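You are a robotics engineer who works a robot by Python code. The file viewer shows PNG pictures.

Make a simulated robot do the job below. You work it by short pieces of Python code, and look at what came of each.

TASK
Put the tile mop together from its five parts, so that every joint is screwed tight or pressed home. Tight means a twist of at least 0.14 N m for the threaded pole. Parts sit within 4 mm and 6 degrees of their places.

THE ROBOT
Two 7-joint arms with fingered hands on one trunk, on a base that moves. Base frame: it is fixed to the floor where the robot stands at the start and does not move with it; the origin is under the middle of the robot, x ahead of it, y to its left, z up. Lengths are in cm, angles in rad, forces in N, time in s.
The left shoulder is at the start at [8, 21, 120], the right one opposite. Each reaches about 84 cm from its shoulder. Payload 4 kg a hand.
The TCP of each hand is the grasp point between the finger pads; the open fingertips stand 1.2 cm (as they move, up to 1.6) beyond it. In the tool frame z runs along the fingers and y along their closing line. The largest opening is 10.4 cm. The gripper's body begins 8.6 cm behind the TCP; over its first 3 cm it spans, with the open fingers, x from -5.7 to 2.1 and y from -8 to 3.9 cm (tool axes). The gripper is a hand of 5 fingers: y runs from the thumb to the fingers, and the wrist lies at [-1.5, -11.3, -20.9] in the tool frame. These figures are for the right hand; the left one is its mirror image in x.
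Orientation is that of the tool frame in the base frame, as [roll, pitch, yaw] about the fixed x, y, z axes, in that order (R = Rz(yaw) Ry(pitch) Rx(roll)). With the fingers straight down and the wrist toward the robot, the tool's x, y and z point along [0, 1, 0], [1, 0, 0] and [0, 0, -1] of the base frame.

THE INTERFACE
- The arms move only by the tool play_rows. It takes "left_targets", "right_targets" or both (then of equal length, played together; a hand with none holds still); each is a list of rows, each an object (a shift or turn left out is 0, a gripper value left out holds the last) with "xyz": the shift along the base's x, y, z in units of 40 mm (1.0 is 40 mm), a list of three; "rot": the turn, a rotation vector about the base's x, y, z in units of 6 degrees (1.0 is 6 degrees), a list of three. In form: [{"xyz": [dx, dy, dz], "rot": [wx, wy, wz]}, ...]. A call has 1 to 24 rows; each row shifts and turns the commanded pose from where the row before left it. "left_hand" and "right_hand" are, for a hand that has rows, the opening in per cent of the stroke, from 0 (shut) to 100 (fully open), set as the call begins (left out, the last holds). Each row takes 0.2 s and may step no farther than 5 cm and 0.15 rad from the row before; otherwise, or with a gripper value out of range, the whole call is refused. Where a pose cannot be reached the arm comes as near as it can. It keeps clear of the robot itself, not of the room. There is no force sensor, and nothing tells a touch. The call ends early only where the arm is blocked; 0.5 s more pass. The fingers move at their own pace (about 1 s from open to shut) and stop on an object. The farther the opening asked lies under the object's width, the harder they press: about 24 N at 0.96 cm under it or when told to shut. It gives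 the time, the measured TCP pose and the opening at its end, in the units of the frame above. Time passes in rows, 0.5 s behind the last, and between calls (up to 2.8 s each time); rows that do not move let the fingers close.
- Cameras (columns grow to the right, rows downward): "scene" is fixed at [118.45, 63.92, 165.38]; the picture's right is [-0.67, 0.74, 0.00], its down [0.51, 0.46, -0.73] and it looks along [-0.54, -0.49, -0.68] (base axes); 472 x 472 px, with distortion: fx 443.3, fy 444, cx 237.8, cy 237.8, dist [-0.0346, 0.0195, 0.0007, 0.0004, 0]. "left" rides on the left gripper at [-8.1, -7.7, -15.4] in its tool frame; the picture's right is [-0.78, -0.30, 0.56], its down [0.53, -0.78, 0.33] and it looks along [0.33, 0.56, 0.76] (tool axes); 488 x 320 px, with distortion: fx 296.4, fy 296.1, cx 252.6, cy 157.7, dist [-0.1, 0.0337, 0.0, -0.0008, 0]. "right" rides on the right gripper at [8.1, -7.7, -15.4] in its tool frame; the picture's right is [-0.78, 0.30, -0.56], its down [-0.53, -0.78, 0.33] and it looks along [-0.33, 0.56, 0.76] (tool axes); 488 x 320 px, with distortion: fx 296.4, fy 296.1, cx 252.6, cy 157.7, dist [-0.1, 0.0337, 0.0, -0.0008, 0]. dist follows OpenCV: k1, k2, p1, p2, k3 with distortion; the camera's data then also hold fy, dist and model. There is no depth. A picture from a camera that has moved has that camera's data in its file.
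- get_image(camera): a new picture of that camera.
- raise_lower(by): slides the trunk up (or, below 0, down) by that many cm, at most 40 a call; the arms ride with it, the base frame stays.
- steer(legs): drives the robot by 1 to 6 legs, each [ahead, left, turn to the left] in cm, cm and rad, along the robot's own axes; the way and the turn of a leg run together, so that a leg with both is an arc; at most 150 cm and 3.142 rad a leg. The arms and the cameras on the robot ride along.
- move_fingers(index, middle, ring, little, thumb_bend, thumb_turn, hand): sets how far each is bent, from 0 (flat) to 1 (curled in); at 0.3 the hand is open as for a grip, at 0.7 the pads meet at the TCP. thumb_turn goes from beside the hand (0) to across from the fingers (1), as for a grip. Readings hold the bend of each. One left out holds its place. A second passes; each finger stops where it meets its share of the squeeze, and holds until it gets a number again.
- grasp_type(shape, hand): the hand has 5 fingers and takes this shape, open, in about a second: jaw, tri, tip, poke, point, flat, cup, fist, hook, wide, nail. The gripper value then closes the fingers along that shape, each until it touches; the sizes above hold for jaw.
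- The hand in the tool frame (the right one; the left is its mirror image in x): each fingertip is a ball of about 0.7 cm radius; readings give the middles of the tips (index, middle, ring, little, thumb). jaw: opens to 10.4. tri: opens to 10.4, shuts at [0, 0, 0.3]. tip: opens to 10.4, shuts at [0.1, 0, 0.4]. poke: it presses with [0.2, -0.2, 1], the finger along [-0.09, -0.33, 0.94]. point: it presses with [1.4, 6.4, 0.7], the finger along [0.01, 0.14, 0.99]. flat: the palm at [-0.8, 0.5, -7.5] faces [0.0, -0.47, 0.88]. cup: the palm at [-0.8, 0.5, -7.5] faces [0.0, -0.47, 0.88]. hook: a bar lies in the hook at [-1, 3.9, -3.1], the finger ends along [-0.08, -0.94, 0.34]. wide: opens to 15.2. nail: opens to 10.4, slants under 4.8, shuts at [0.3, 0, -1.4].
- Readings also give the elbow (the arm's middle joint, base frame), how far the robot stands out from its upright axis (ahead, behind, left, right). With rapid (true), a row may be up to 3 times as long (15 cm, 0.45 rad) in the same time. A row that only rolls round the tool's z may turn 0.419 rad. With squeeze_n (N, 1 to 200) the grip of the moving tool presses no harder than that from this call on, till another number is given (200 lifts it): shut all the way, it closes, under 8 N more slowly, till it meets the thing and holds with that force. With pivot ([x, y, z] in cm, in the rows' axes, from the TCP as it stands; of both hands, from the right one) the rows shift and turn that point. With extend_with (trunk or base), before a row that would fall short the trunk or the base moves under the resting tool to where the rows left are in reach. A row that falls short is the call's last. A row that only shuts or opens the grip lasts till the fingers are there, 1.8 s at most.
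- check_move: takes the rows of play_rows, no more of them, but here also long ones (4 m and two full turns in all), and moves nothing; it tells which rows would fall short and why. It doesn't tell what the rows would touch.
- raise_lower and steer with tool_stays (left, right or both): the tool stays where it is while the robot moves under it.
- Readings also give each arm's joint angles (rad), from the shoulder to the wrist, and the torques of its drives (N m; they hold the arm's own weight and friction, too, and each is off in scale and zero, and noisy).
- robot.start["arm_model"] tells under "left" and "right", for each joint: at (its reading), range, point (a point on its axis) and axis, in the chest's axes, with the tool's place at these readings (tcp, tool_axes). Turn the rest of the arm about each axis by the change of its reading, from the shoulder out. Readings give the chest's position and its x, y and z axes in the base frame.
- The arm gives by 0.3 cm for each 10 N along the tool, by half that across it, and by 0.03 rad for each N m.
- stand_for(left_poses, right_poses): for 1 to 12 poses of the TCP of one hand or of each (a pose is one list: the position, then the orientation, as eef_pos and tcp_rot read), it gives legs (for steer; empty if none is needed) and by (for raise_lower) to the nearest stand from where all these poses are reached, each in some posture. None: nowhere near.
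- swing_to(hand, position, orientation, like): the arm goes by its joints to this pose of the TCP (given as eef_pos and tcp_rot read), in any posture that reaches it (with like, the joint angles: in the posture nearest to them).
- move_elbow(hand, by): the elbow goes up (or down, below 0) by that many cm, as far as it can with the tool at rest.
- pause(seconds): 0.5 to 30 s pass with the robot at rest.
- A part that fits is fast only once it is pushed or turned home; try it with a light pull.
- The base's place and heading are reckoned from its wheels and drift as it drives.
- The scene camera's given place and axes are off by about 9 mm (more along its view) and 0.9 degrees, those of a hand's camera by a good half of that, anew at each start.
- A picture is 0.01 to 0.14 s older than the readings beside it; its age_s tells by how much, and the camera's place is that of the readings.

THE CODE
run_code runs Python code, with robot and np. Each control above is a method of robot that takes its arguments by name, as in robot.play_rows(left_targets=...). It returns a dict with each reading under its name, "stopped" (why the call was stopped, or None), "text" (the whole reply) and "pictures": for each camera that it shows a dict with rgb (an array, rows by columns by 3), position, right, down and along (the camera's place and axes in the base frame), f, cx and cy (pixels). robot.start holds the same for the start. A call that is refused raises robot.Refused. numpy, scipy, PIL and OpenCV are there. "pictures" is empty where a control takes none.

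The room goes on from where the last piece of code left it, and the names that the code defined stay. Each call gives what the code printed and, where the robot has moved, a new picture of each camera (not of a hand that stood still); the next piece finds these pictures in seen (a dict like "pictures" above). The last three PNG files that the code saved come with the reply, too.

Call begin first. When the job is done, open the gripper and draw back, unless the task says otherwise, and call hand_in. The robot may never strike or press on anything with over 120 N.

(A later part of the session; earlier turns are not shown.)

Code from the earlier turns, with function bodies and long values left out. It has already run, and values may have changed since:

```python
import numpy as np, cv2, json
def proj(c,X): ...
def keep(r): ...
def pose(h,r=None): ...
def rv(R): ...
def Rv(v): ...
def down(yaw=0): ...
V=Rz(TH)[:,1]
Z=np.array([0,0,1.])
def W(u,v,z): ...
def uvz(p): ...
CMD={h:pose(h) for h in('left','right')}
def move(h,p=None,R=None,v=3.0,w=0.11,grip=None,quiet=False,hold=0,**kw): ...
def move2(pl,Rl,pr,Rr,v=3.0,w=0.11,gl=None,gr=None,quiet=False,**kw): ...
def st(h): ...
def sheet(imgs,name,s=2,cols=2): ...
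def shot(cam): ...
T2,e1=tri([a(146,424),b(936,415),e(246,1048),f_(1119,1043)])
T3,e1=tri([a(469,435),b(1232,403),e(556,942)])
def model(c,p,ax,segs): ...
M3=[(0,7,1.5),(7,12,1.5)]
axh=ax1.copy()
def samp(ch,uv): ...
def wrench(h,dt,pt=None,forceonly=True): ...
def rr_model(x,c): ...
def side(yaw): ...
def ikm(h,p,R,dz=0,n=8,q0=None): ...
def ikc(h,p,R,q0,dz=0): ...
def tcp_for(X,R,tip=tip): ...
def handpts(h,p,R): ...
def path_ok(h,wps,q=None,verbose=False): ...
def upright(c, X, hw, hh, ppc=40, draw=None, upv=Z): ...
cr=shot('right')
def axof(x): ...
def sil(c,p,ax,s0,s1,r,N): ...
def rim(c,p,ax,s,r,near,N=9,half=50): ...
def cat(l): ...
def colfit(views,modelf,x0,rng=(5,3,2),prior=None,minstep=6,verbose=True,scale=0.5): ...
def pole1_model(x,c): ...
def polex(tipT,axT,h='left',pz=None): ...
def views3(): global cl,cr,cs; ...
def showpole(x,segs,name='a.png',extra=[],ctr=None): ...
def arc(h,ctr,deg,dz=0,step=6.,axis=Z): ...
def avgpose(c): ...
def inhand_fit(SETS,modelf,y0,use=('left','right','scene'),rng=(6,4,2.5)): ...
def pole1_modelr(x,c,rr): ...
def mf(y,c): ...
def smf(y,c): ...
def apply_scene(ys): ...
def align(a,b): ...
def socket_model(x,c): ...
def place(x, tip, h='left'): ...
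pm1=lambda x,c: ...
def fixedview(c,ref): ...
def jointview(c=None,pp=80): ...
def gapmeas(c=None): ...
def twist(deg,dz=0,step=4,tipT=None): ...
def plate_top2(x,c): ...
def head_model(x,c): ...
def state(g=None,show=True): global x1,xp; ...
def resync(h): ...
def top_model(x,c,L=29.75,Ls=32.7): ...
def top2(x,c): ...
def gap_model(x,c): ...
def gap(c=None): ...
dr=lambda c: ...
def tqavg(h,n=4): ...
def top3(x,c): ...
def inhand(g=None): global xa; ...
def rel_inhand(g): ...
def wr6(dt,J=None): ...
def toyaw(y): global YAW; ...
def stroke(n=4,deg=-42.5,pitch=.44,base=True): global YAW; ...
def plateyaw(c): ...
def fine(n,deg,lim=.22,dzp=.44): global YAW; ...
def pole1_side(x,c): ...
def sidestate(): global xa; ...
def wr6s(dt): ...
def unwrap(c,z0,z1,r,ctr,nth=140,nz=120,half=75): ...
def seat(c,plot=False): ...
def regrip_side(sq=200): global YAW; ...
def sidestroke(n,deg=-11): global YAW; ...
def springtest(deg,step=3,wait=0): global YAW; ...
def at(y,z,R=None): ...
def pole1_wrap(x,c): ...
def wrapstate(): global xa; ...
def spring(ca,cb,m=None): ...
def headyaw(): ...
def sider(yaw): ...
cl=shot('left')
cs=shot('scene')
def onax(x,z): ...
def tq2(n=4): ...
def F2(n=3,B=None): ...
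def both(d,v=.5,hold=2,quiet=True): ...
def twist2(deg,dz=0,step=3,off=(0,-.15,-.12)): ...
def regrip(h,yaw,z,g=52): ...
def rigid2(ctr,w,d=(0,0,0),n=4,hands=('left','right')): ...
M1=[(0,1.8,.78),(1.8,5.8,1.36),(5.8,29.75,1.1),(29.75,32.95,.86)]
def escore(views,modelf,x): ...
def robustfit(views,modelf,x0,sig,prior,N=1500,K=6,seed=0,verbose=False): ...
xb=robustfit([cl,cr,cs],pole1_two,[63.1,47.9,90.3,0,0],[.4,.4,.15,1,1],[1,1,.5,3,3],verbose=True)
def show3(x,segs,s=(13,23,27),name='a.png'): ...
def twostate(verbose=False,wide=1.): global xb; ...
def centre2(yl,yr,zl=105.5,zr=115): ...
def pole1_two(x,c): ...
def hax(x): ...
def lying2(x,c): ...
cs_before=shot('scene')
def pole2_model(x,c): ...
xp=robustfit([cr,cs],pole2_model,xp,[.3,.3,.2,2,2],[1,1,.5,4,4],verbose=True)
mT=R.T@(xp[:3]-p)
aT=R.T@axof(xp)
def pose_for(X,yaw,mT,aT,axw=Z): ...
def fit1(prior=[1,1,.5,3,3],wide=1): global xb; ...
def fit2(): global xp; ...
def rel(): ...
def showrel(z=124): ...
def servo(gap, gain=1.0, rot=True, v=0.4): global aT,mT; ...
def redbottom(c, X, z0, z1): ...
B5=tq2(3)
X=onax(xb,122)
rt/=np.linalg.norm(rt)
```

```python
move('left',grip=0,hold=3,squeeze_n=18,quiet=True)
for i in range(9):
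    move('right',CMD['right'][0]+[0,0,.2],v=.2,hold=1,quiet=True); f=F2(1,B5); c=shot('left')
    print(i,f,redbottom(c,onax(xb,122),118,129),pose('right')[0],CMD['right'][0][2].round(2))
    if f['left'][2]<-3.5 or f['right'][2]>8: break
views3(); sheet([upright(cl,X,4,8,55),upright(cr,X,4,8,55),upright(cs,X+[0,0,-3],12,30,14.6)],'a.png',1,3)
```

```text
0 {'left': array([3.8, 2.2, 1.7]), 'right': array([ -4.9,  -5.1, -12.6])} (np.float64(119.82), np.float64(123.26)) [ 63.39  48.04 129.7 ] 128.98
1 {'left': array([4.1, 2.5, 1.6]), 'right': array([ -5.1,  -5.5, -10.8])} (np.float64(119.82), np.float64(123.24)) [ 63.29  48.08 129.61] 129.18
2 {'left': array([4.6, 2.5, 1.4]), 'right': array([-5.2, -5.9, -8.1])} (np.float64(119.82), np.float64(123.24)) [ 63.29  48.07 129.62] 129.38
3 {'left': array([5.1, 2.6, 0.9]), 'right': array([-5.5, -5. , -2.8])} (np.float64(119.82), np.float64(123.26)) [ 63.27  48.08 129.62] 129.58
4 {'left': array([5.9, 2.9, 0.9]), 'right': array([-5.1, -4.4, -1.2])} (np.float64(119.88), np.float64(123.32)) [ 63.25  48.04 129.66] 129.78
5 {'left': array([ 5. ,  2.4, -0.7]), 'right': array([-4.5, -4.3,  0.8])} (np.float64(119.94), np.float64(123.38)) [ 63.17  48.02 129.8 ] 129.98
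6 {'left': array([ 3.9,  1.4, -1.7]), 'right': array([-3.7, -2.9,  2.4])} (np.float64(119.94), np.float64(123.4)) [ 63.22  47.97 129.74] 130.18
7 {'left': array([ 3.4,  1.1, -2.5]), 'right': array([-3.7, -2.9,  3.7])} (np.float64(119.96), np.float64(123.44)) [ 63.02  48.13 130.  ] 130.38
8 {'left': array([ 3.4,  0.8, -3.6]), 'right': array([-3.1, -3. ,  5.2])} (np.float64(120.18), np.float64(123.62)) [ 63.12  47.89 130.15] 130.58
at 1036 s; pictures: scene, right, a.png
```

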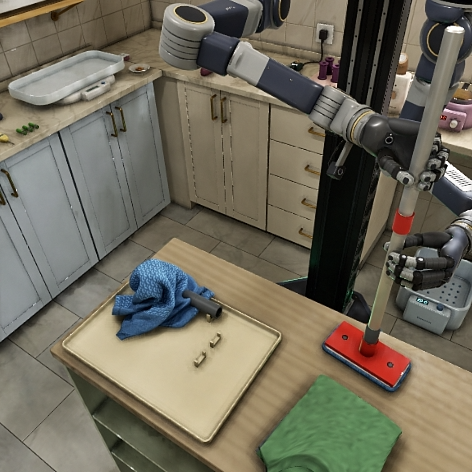

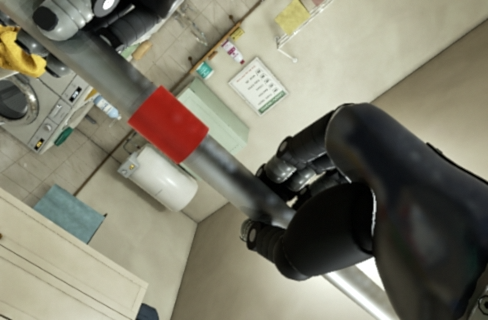

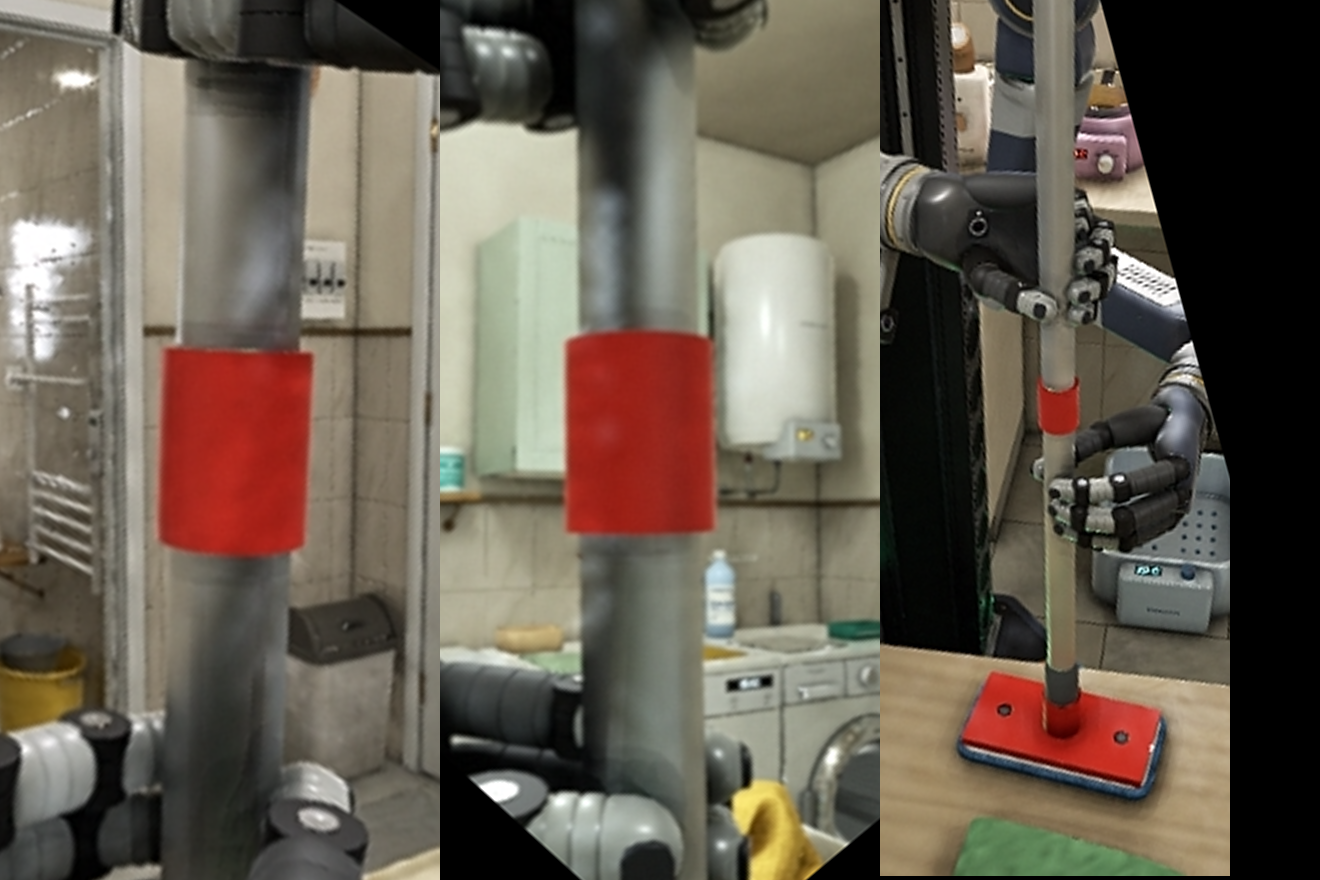

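```python
S2=29.75
def mop_model(x,c,L2=None):
    p=x[:3];a=axof(x)
    if c['cam']=='scene': l=[sil(c,p,a,2.4,5.0,1.36,12),rim(c,p,a,1.8,1.36,True,9),sil(c,p,a,8,16,1.1,10),sil(c,p,a,S2+.4,S2+3,1.32,8),rim(c,p,a,S2,1.32,True,7),sil(c,p,a,S2+17,S2+26,1.1,14)]
    else: l=[sil(c,p,a,S2-3,S2-.5,1.1,6),sil(c,p,a,S2+.4,S2+3,1.32,10),rim(c,p,a,S2,1.32,True,7),rim(c,p,a,S2+3.45,1.32,True,7),sil(c,p,a,S2+4,S2+7,1.1,8)]
    return cat(l)
def fitmop(wide=1,views=None,verbose=False):
    global xb
    views3(); xb=robustfit(views or [cl,cr,cs],mop_model,xb,np.array([.4,.4,.15,.7,.7])*wide,[1,1,.5,3,3],N=500,K=4,verbose=verbose); return xb
print(fitmop(),headyaw())
for i in range(3):
    move('right',CMD['right'][0]+[0,0,-.25],v=.25,hold=1,quiet=True); print(F2(1,B5),redbottom(shot('left'),onax(xb,122),118,129))
print(fitmop(),headyaw())
MM=M1[:3]+[(S2,S2+3.45,1.32),(S2+3.45,S2+28,1.1)]
p=xb[:3]; ax=axof(xb)
sheet([upright(cs,p+ax*8,12,14,32,model(cs,p,ax,MM)),upright(cs,p+ax*50,6,10,45,model(cs,p,ax,MM)),upright(cl,p+ax*32,4,8,55,model(cl,p,ax,MM))],'a.png',.85,3)
```

```text
[63.42 48.43 90.54 -1.6  -1.48] [63.22 48.47 90.97]
{'left': array([ 3.1,  0.1, -3.1]), 'right': array([-3.4, -3.2,  2.7])} (np.float64(120.22), np.float64(123.6))
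{'left': array([ 3.3,  0.3, -3.2]), 'right': array([-3.6, -3.9, -0.5])} (np.float64(120.2), np.float64(123.58))
{'left': array([ 2.9,  0.7, -2.7]), 'right': array([-4.1, -4.9, -3.7])} (np.float64(120.2), np.float64(123.58))
[63.44 48.39 90.52 -1.9  -1.22] [63.25 48.5  91.07]
at 1039 s; pictures: scene, a.png
```

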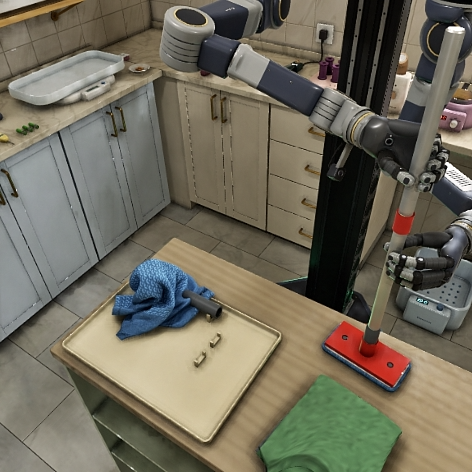

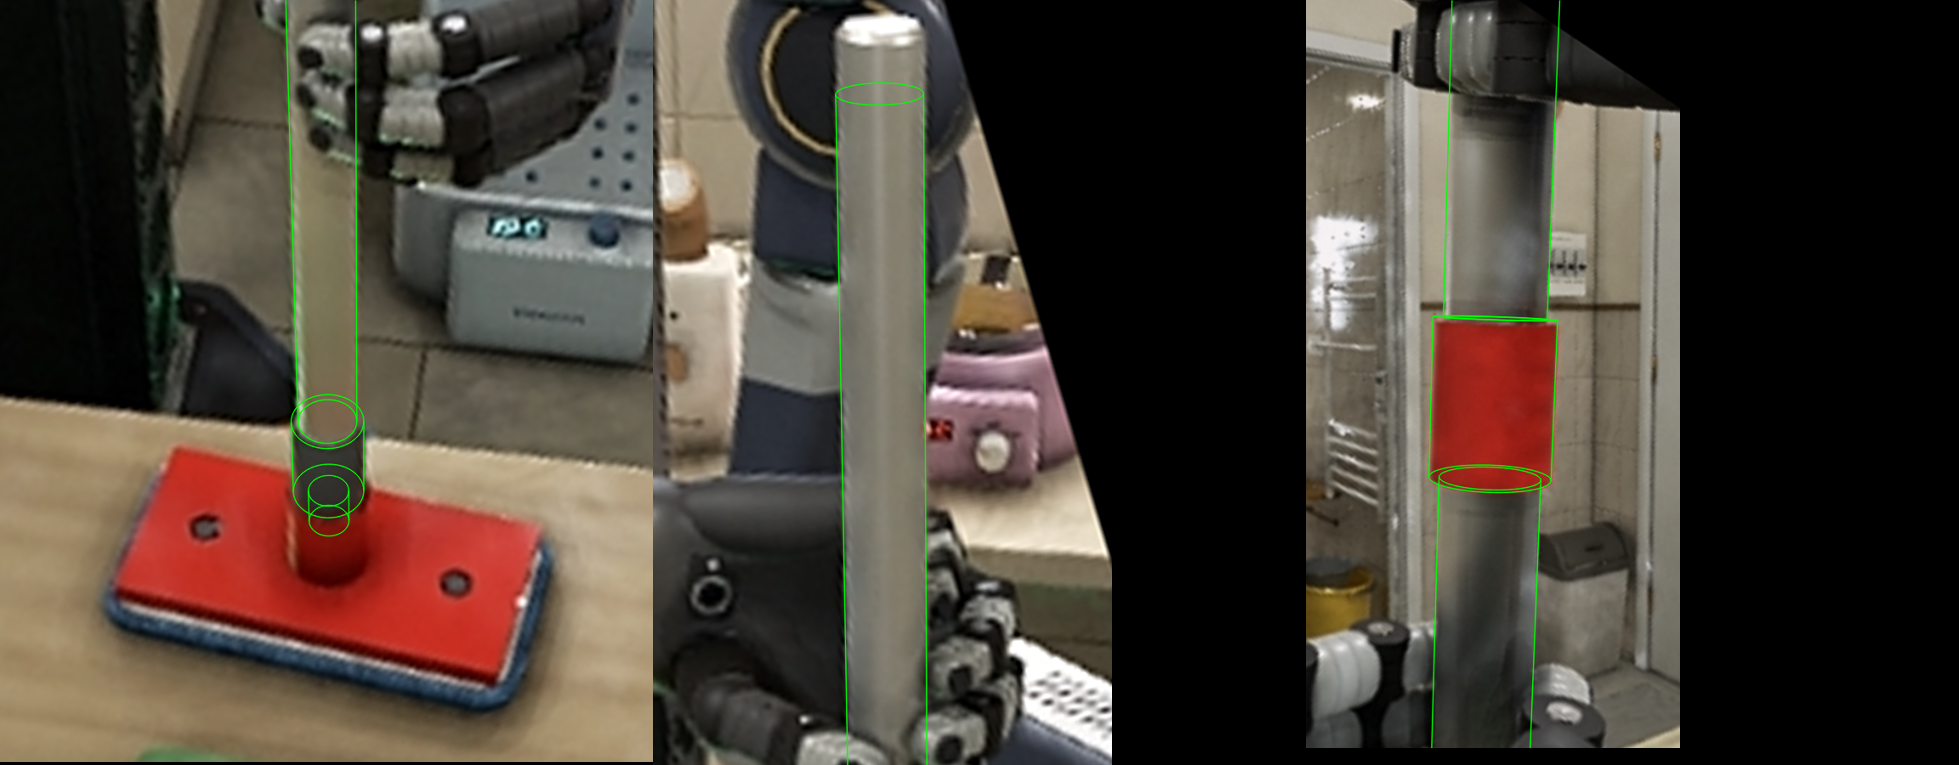

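```python
for k in range(2):
    ax=axof(xb); w=np.cross(ax,Z)*(.85 if k==0 else .8); ctr=onax(xb,86.2)
    rigid2(ctr,w,d=(0,0,-.1 if k==0 else 0),n=6)
    a=Rv(w)@ax; xb=np.r_[ctr+a*4.1,np.degrees(np.arctan2(a[0],a[2])),np.degrees(np.arctan2(a[1],a[2]))]
    print(fitmop(),headyaw(),F2(1,B5),redbottom(cl,onax(xb,122),118,129))
```

```text
[63.61 48.48 90.34 -0.07 -0.06] [63.52 48.52 90.13] {'left': array([ 3.6,  2.2, -0.1]), 'right': array([-3.2, -3.3, -1. ])} (np.float64(120.08), np.float64(123.46))
[63.55 48.51 90.29 -0.02  0.03] [63.56 48.55 89.97] {'left': array([ 3. ,  1.7, -0.1]), 'right': array([-3. , -3.4, -1.5])} (np.float64(120.06), np.float64(123.42))
at 1043 s; pictures: scene, right, left
```

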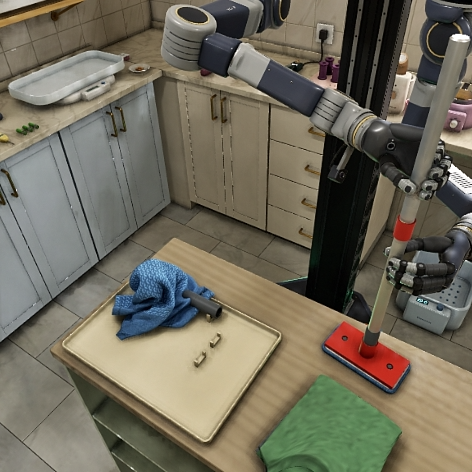

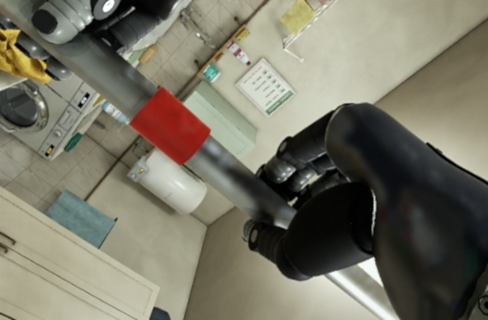

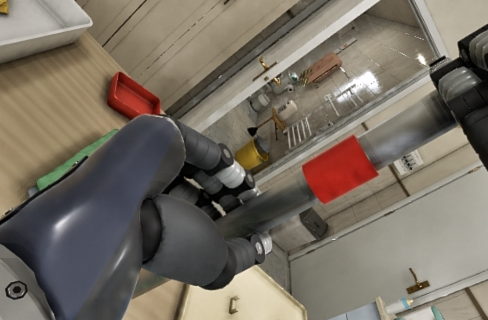

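```python
move2(CMD['left'][0]+[-.08,-.06,0],None,CMD['right'][0]+[.1,.1,.05],None,quiet=True); print(F2(1,B5))
move('left',grip=52,hold=4,quiet=True); print(fitmop())
move('right',grip=55,hold=4,quiet=True); print(fitmop())
for c in (cl,cr):
    p,R=avgpose(c); print(R.T@(onax(xb,p[2])-p))
resync('right'); p,R=CMD['right']; bk=R[:,2]*[1,1,0]; bk/=np.linalg.norm(bk)
move('right',p-bk*4,v=1,quiet=True); move('right',p-bk*12,v=2,hold=1)
print(fitmop(views=None))
resync('left')
for dz in (0,):
    print(path_ok('left',[(onax(xb,z),side(-60)) for z in (125,133,140)]))
TOPZ=150.
print(path_ok('right',[(W(72,10,140),side(15)),(W(72,10,157),side(20)),(onax(xb,158),side(25)),(onax(xb,147),side(25))]))
```

```text
{'left': array([ 1.4, -0.8, -1.9]), 'right': array([-1.7, -1.6, -0.7])}
[63.5  48.4  90.45 -0.11  0.14]
[63.53 48.41 90.23 -0.3   0.17]
[ 0.01 -0.17 -0.49]
[-0.12  0.33 -1.07]
right pos [ 54.67  42.02 129.54] uvz [ 60.8   32.53 129.54] err [ 0.15 -0.03 -0.2 ] [-0.    0.08  0.02] w 5.65 q [-0.06  1.61 -1.94  1.97 -0.35 -1.    0.29]
[63.58 48.43 90.31 -0.41  0.14]
 wp [ 70.4   37.51 125.  ] [ 0.93  0.1  -0.18  1.92  1.4  -1.19  0.48] 0.0 elb [ 30.82  32.17 108.82] wr [ 50.11  49.96 123.49]
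 wp [ 70.35  37.54 133.  ] [ 0.88  0.29 -0.13  2.04  1.3  -1.25  0.8 ] 0.0 elb [ 34.54  36.51 109.55] wr [ 50.06  49.99 131.49]
 wp [ 70.3   37.57 140.  ] [ 0.93  0.53 -0.19  2.07  1.26 -1.29  1.09] 0.0 elb [ 38.23  42.18 111.96] wr [ 50.01  50.01 138.49]
True
 wp [ 72.  10. 140.] [ 0.87  1.4  -1.35  2.16  0.6  -0.45 -0.68] 0.0 elb [ 48.15 -34.51 133.2 ] wr [ 54.73  -6.37 141.5 ]
 wp [ 72.  10. 157.] [ 0.55  1.52 -0.66  1.87  1.32 -0.95 -1.23] 0.0 elb [ 55.35 -27.51 135.8 ] wr [ 56.22  -7.81 158.5 ]
 wp [ 70.18  37.63 158.  ] [-0.42  1.52 -0.63  1.37  0.6  -0.99 -1.2 ] 0.0 elb [ 58.31   0.28 135.7 ] wr [ 56.02  18.51 159.5 ]
 wp [ 70.25  37.59 147.  ] [-0.37  1.2  -0.69  1.55  0.44 -0.87 -1.18] 0.0 elb [ 56.5   -2.   126.48] wr [ 56.09  18.47 148.5 ]
True
at 1052 s; pictures: scene, right, left
```

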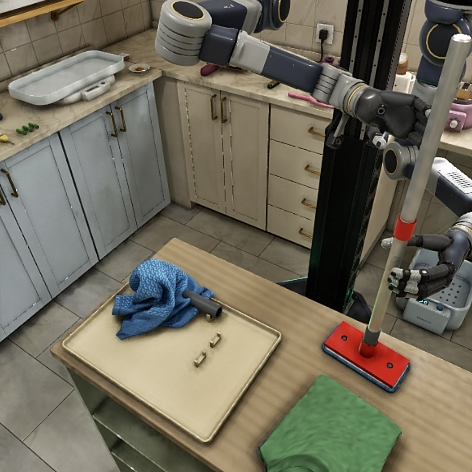

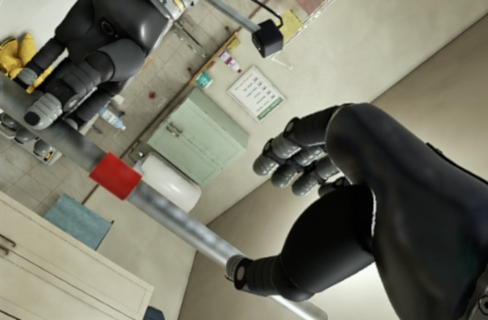

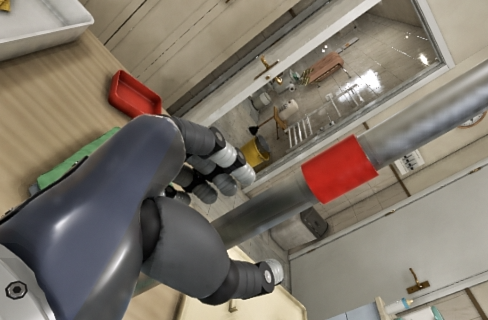

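```python
G3=T3+axh*4
wps=[(W(66,16,132),side(20)),(W(75,8,124),Rv(rv(side(10)@down(0).T)*.5)@down(0)),(W(78,9,112),down(0)),(W(79,9,102),down(0))]
print(path_ok('right',wps))
for p_,R_ in wps: move('right',p_,R_,v=2.5,w=.1,quiet=True,grip=45)
keep(robot.pause(seconds=.5)); st('right'); views3()
sheet([upright(cr,T3+axh*6,12,10,36,model(cr,T3,axh,M3)),upright(cs,T3+axh*6,12,10,36,model(cs,T3,axh,M3))],'a.png',1,2)
```

```text
wp [ 66.  16. 132.] [ 0.75  1.21 -1.67  2.25 -0.08 -0.52 -0.31] 0.0 elb [ 49.72 -31.43 128.33] wr [ 50.23  -1.81 133.5 ]
 wp [ 75.   8. 124.] [ 0.25  0.64 -1.02  2.03 -0.19 -1.33 -0.06] 0.0 elb [ 46.71 -16.75 114.21] wr [ 53.92   4.24 134.48]
 wp [ 78.   9. 112.] [-0.29  0.68 -0.25  1.51 -0.16 -1.61  0.49] 0.0 elb [ 47.38  -6.22 114.36] wr [ 66.65   7.5  132.91]
 wp [ 79.   9. 102.] [-0.37  0.53 -0.13  1.35 -0.24 -1.31  0.5 ] 0.0 elb [ 43.18  -6.1  111.97] wr [ 67.65   7.5  122.91]
True
right pos [ 76.49  21.61 101.85] uvz [ 78.99   8.83 101.85] err [ 0.02 -0.17 -0.15] [-0.1  -0.11 -0.16] w 4.6 q [ 0.27  0.94 -1.4   1.37  0.35 -1.28  1.12]
at 1062 s; pictures: scene, right, a.png
```

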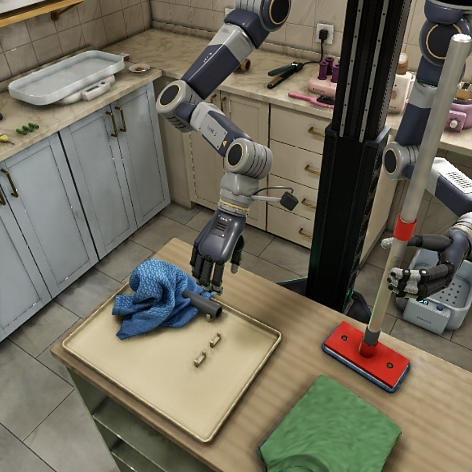

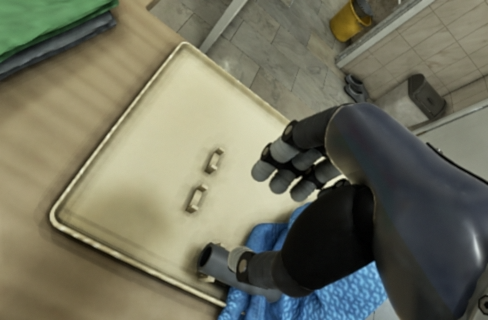

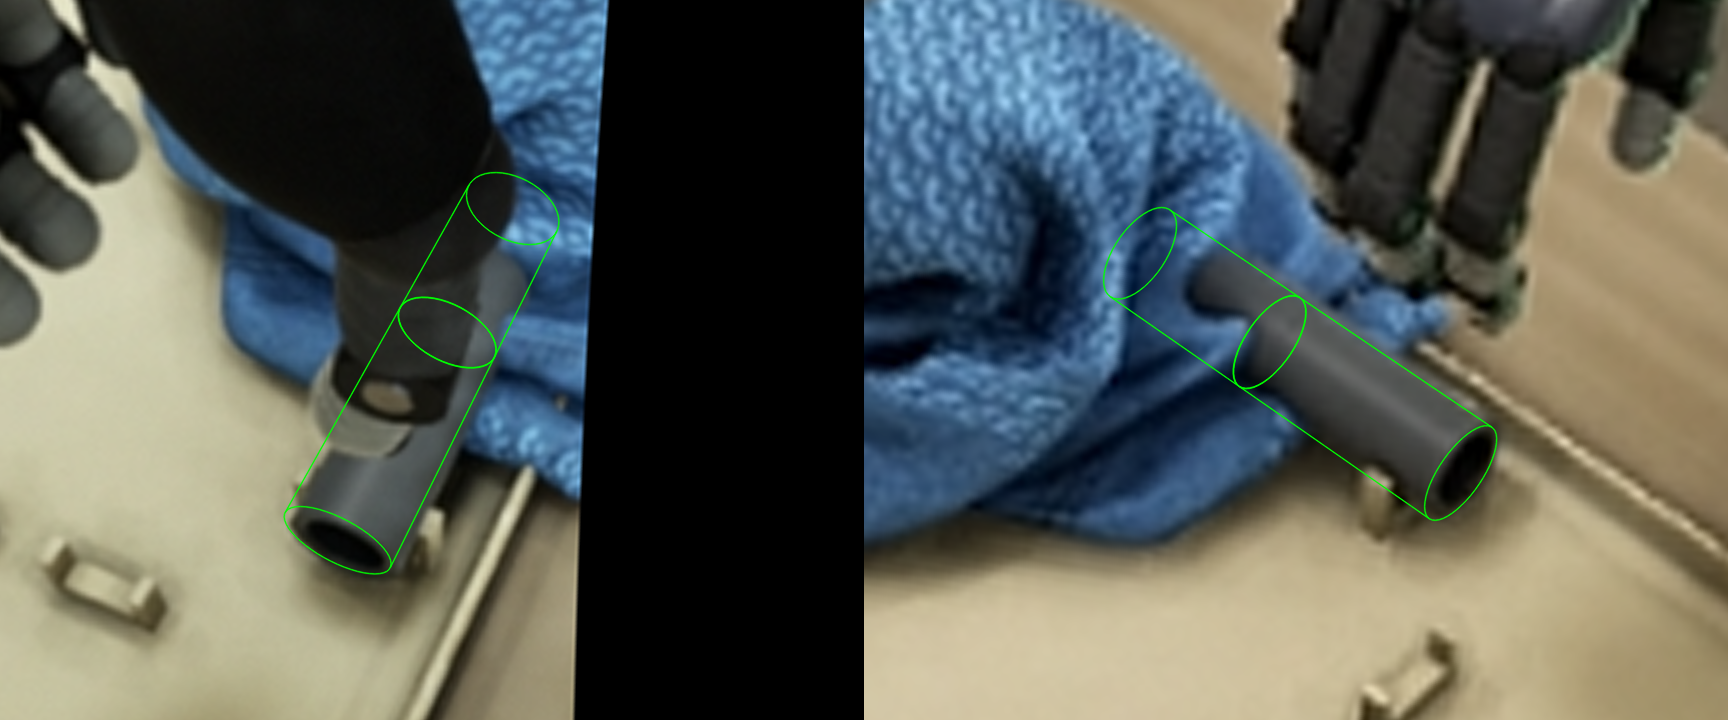

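```python
def lying3(x,c):
    p=x[:3];a=hax(x)
    l=[sil(c,p,a,.3,4.,1.5,10),rim(c,p,a,0,1.5,False,11,85)]
    if c['cam']=='scene': l+=[sil(c,p,a,4,6.5,1.5,5)]
    return cat(l)
x3=np.r_[T3,-81.2,0]; crA=cr
move('right',W(77.5,9,96),down(0),v=2,hold=3,quiet=True); views3(); crB=cr
x3=colfit([crA,crB,cs],lying3,x3,rng=(5,3,2),prior=[.5,.5,.3,1.5,.7]); print(x3,uvz(x3[:3])); a3=hax(x3)
sheet([upright(cr,T3+axh*4,10,10,40,model(cr,x3[:3],a3,M3)),upright(cs,T3+axh*4,10,10,40,model(cs,x3[:3],a3,M3))],'a.png',1,2)
```

```text
right 26 / 31 0.48; right 22 / 31 0.28; scene 36 / 41 0.54; 
[ 76.18  18.79  89.2  -81.25   0.29] [78.22  6.1  89.2 ]
at 1063 s; pictures: scene, right, a.png
```

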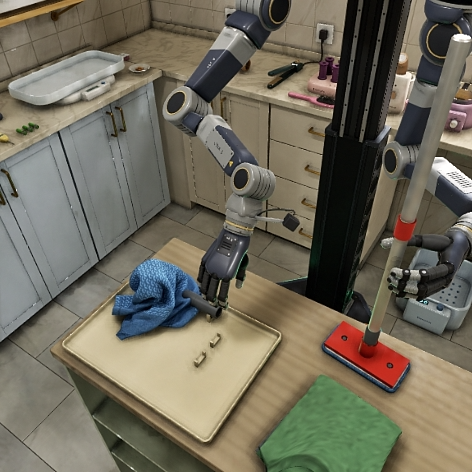

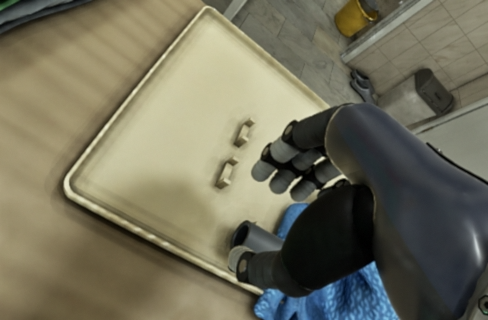

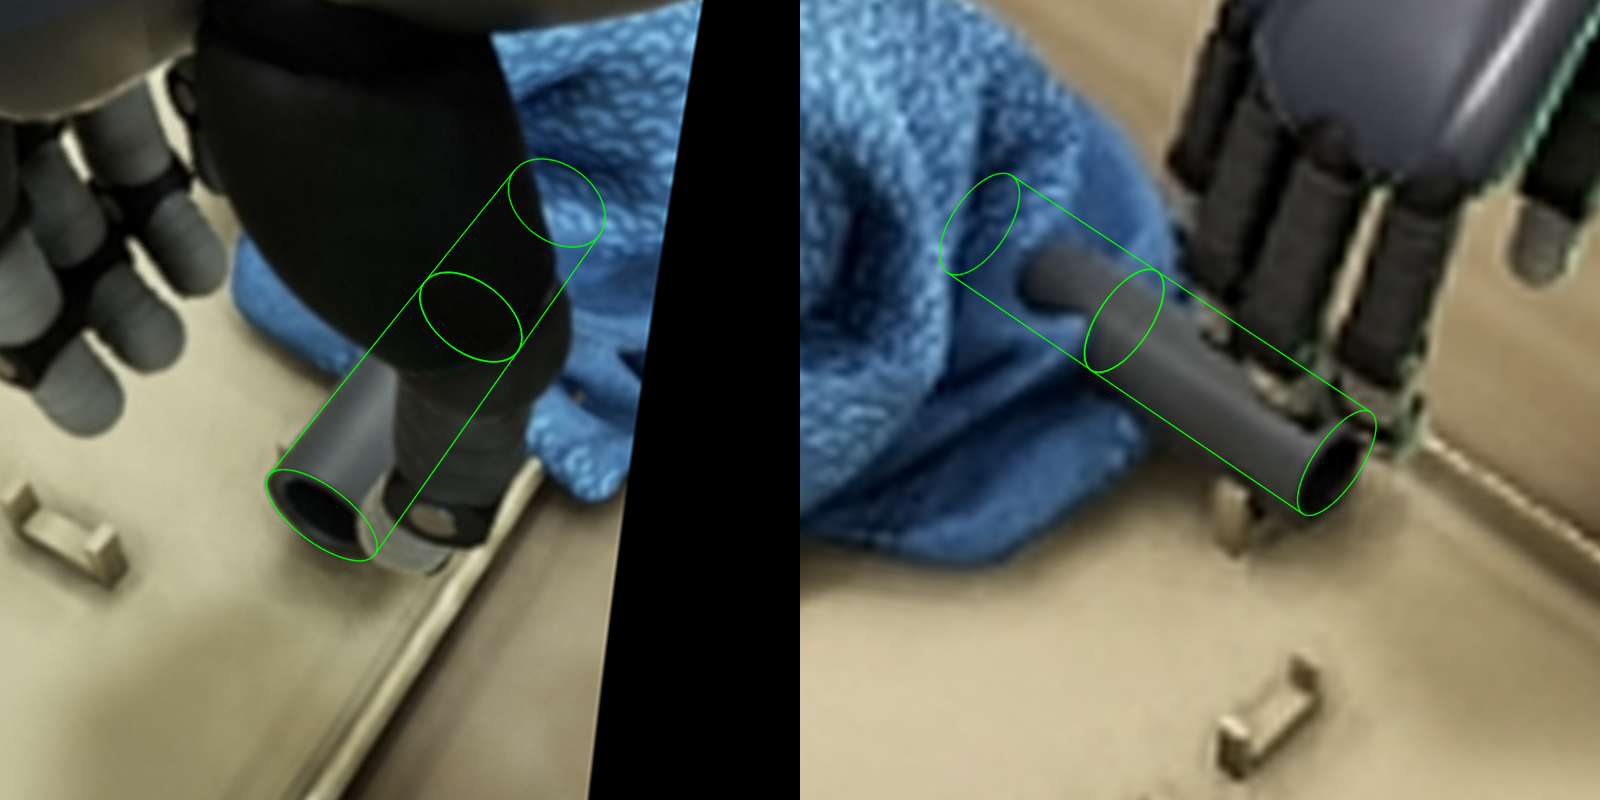

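```python
x3=colfit([crA,crB],lying3,np.r_[T3,-81.2,0],rng=(5,3,2),prior=[.5,.5,.03,.7,.1]); print(x3,uvz(x3[:3])); a3=hax(x3)
G3=x3[:3]+a3*3.8; G3[2]=88.85; Rg=down(-.6)
resync('right')
move('right',G3+[0,0,5]+V*1.5,Rg,v=1.2,grip=42,hold=1,quiet=True); resync('right')
move('right',G3+[0,0,3],Rg,v=1,hold=2,quiet=True)
TB=tqavg('right',2).mean(0)
move('right',G3+[0,0,1],Rg,v=.6,hold=1,quiet=True); print(wrench('right',tqavg('right',2).mean(0)-TB))
move('right',G3,Rg,v=.35,hold=2); print(wrench('right',tqavg('right',2).mean(0)-TB))
views3(); p,R=avgpose(cr); print(R.T@(x3[:3]+a3*3.8-p))
sheet([upright(cr,T3+axh*3,8,8,50,model(cr,x3[:3],a3,M3)),upright(cs,T3+axh*5,14,11,36,model(cs,x3[:3],a3,M3))],'a.png',.95,2)
```

```text
right 26 / 31 0.58; right 20 / 31 0.89; 
[ 76.34  18.57  88.71 -81.1    0.01] [78.34  5.86 88.71]
[-0.38 -0.04  0.24]
right pos [76.98 14.7  88.79] uvz [78.35  1.93 88.79] err [ 0.06 -0.12 -0.06] [ 0.13 -0.07 -0.02] w 4.32 q [ 0.46  0.76 -1.58  1.17  0.19 -0.91  1.13]
[-0.15 -0.03 -0.25]
[ 0.09 -0.04  0.06]
at 1071 s; pictures: scene, right, a.png
```

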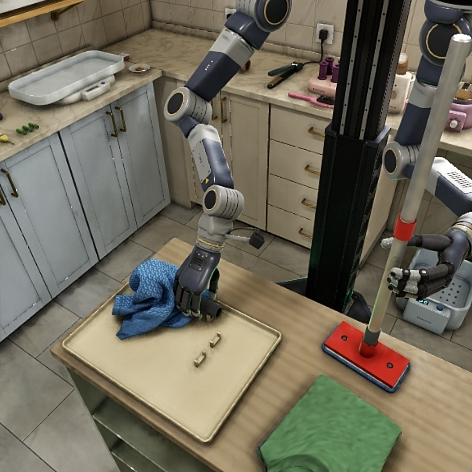

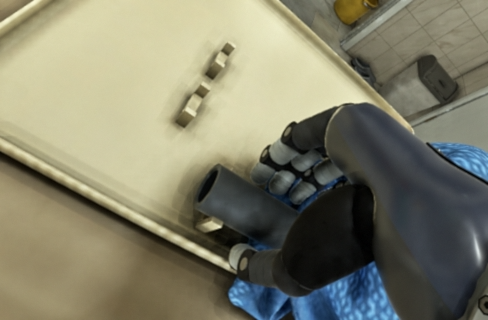

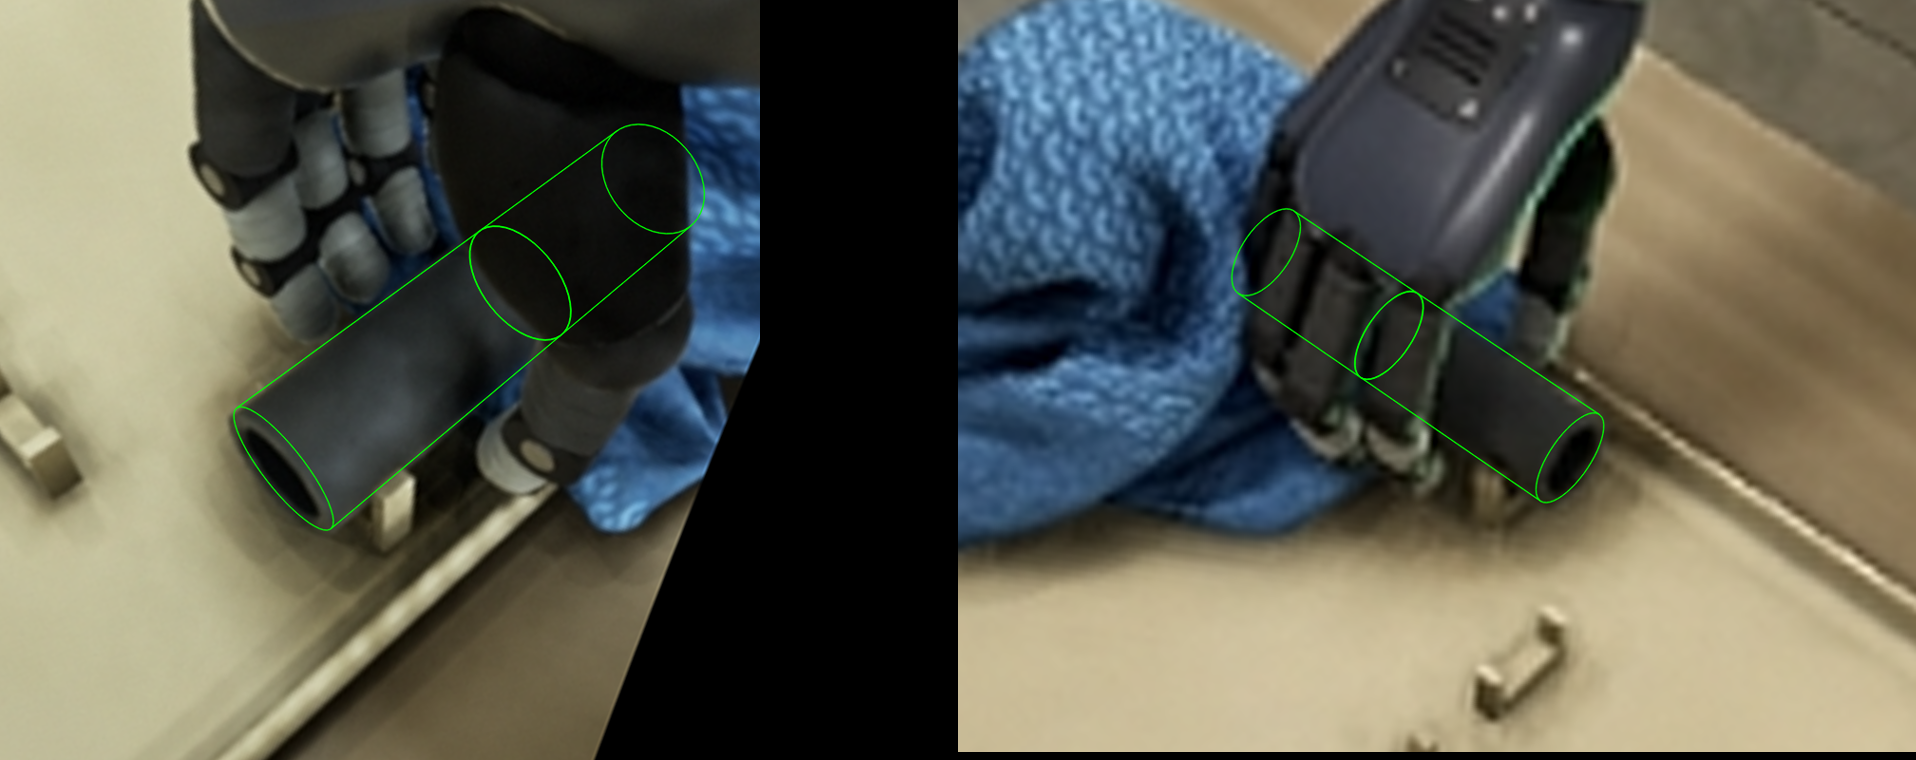

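```python
r=move('right',grip=0,hold=5,squeeze_n=200); print(r['right_fingertips'])
move('right',CMD['right'][0]+[0,0,1.3],v=.4,hold=1,quiet=True)
print(wrench('right',tqavg('right',2).mean(0)-TB))
move('right',CMD['right'][0]-a3*8+[0,0,1.],v=1,hold=2)
views3()
sheet([upright(cs_before,T2+axh*14,22,16,22),upright(cs,T2+axh*14,22,16,22)],'a.png',1,2)
```

```text
right pos [76.98 14.69 88.8 ] uvz [78.35  1.92 88.8 ] err [ 0.06 -0.13 -0.05] [ 0.01 -0.09  0.09] w 2.16 q [ 0.46  0.76 -1.58  1.17  0.19 -0.91  1.13]
[[0.72, 1.75, 0.47], [-1.02, 1.9, 0.27], [-2.81, 1.9, 0.0], [-4.26, 1.47, -1.16], [0.07, -2.04, 0.3]]
[ 0.08  0.06 -0.05]
right pos [75.77 22.89 91.12] uvz [78.49 10.21 91.12] err [ 0.08  0.17 -0.03] [ 0.13 -0.07 -0.02] w 2.14 q [ 0.17  0.81 -1.46  1.1   0.21 -1.03  1.24]
at 1078 s; pictures: scene, right, a.png
```

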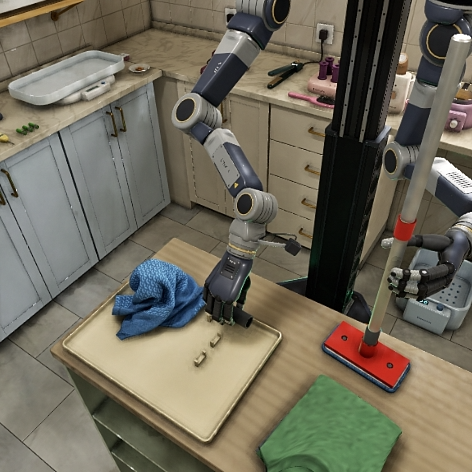

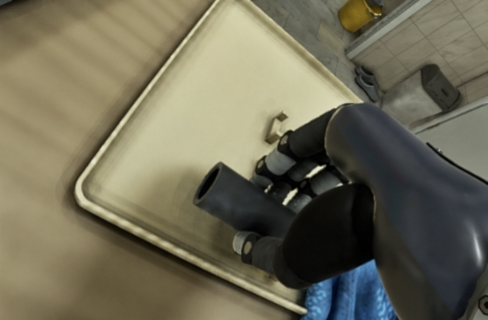

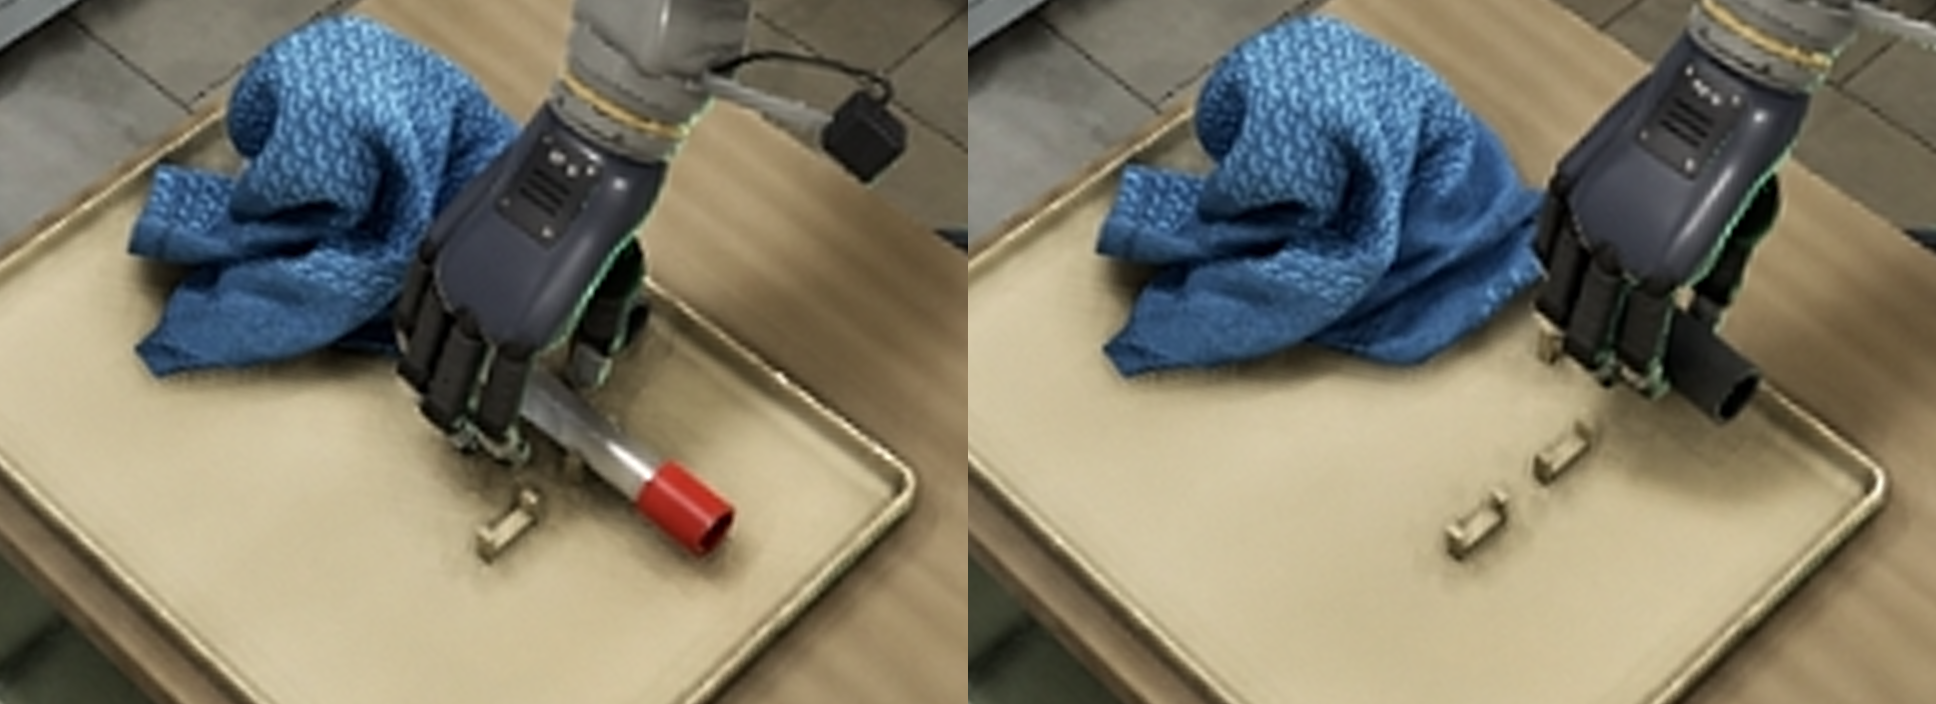

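```python
move('right',CMD['right'][0]+[0,0,12],v=2.5,quiet=True)
wps=[(W(79,7,114),down(0)),(W(78,8,122),Rv(rv(side(10)@down(0).T)*.4)@down(0)),(W(76,12,130),side(15))]
for p_,R_ in wps: move('right',p_,R_,v=2.5,w=.1,quiet=True)
keep(robot.pause(seconds=.5)); st('right'); views3(); p,R=avgpose(cr)
xg=np.r_[p+R@[3.8,.25,-.1],0,0]
sheet([upright(cr,xg[:3]+[0,0,2],6,8,55,model(cr,xg[:3],axof(xg),M3)),upright(cs,xg[:3]+[0,0,6],8,10,44),upright(cs,xg[:3]+[0,0,6],8,10,44,model(cs,xg[:3],axof(xg),M3))],'a.png',.9,3)
```

```text
right pos [ 73.13  24.55 129.96] uvz [ 76.16  12.28 129.96] err [ 0.11  0.3  -0.04] [ 0.08  0.26 -0.05] w 2.03 q [ 0.76  1.5  -1.83  1.98 -0.69 -0.4   0.55]
at 1087 s; pictures: scene, right, a.png
```

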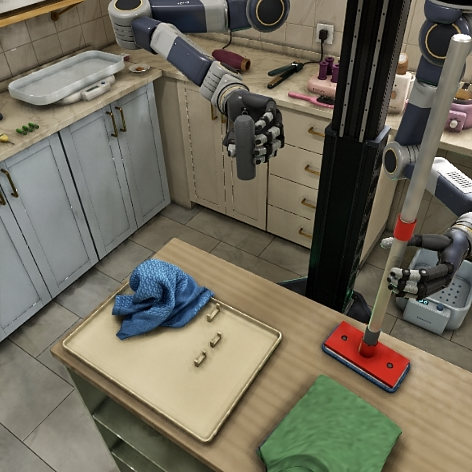

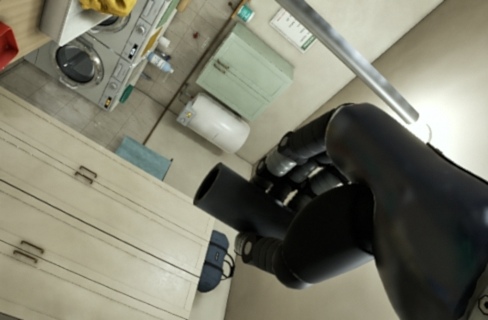

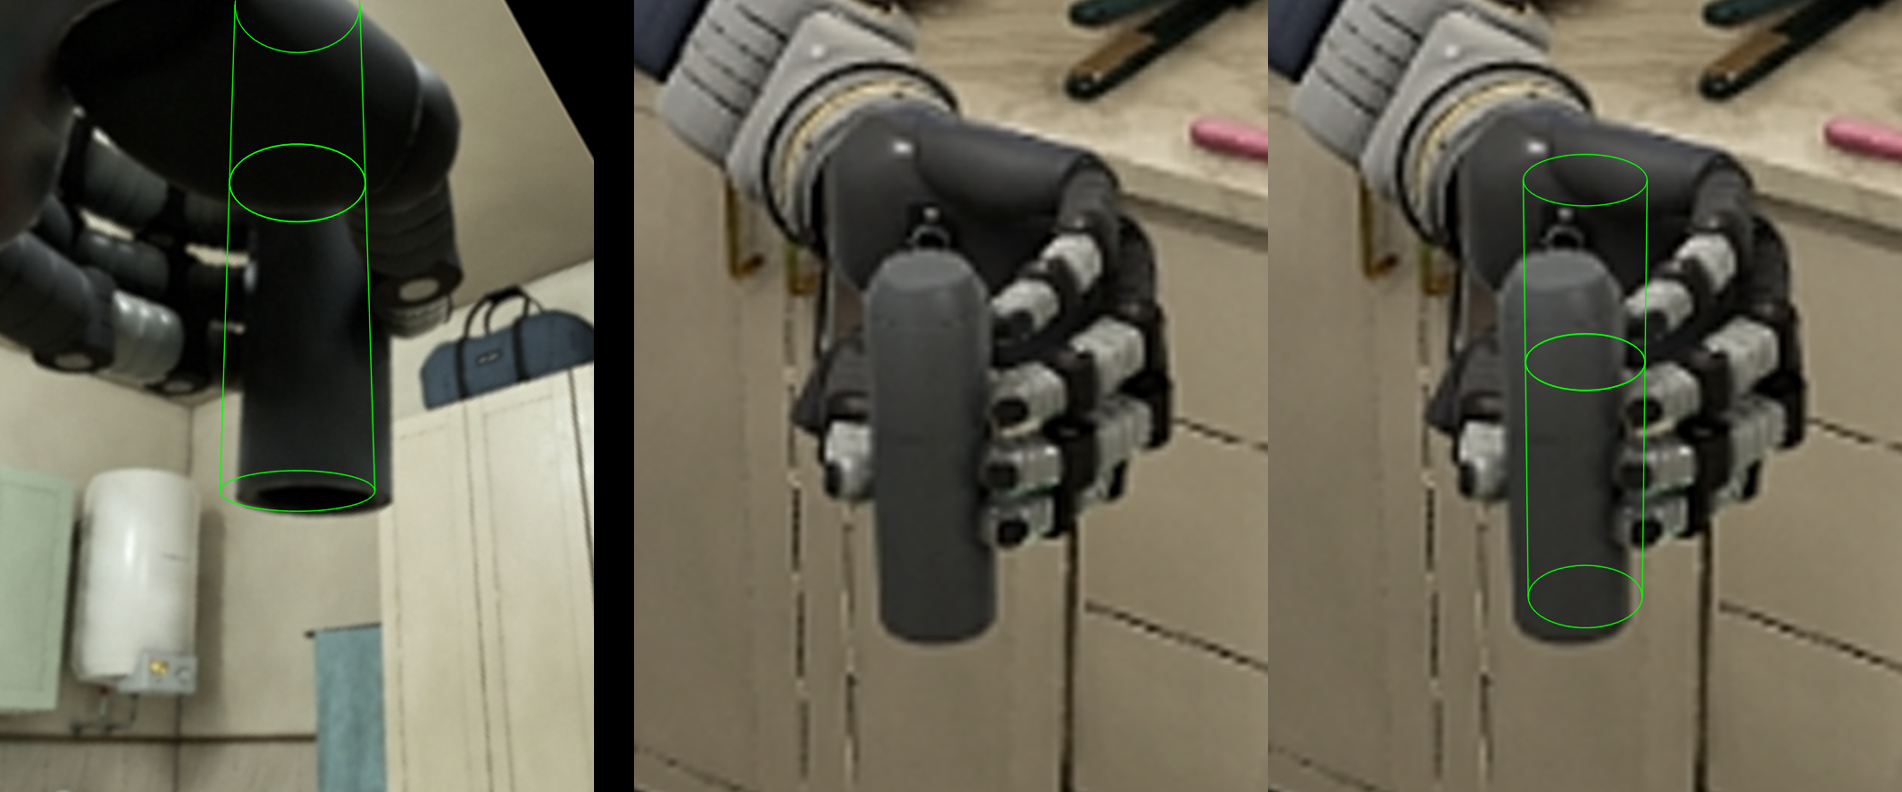

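```python
M3=[(0,9.4,1.5),(9.4,10,1.15)]
L2=29.9; ST=S2+L2
resync('left'); xb0=xb.copy()
vx=lambda z:np.r_[63.45,48.45,z]
move('left',vx(116)-side(-60)@np.array([0,0,.5]),side(-60),v=.5,grip=72,hold=2,quiet=True)
move('left',vx(128)-side(-60)@np.array([0,0,.5]),v=1.5,quiet=True); resync('left')
move('left',vx(140)-side(-60)@np.array([0,0,.5]),side(-60),v=1.5,hold=2)
wps=[(W(72,14,145),side(18)),(W(71,22,157),side(22))]
for p_,R_ in wps: move('right',p_,R_,v=2.5,w=.1,quiet=True)
keep(robot.pause(seconds=.5)); st('right')
def top2_model(x,c):
    p=x[:3];a=axof(x)
    if c['cam']=='scene': l=[sil(c,p,a,2.4,5.0,1.36,12),rim(c,p,a,1.8,1.36,True,9),sil(c,p,a,8,26,1.1,14),sil(c,p,a,S2+.4,S2+3,1.32,8),rim(c,p,a,S2,1.32,True,7),sil(c,p,a,ST-5,ST-.6,1.1,10)]
    else: l=[sil(c,p,a,ST-6,ST-.5,1.1,20),rim(c,p,a,ST,.95,c['position'][2]<p[2]+ST,9)]
    return cat(l)
def fittop(wide=1,cams=('left','right','scene')):
    global xb
    xb=robustfit([c for c in (cl,cr,cs) if c['cam'] in cams],top2_model,xb,np.array([.25,.25,.15,.4,.4])*wide,[1,1,.5,3,3],N=400,K=4); return xb
views3(); print(fittop()); p,R=avgpose(cl); print(R.T@(onax(xb,p[2])-p))
MM=M1[:3]+[(S2,S2+3.45,1.32),(S2+3.45,ST,1.1)]
p=xb[:3]; ax=axof(xb); X=p+ax*(ST-2)
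sheet([upright(c,X,5,8,55,model(c,p,ax,MM)) for c in (cl,cr,cs)],'a.png',1,3)
```

```text
left pos [ 63.19  48.74 140.15] uvz [ 70.3   37.76 140.15] err [ 0.06 -0.1   0.15] [ 0.19 -0.27 -0.11] w 7.36 q [ 1.3   0.61 -0.61  2.08  1.38 -1.09  1.14]
right pos [ 66.52  33.48 156.93] uvz [ 71.09  22.17 156.93] err [ 0.07  0.18 -0.07] [-0.   -0.16  0.28] w 2.07 q [ 0.35  1.77 -0.96  1.78  1.05 -0.75 -0.84]
[63.56 48.49 90.16 -0.08 -0.02]
[0.   0.11 0.49]
at 1100 s; pictures: scene, right, left, a.png
```

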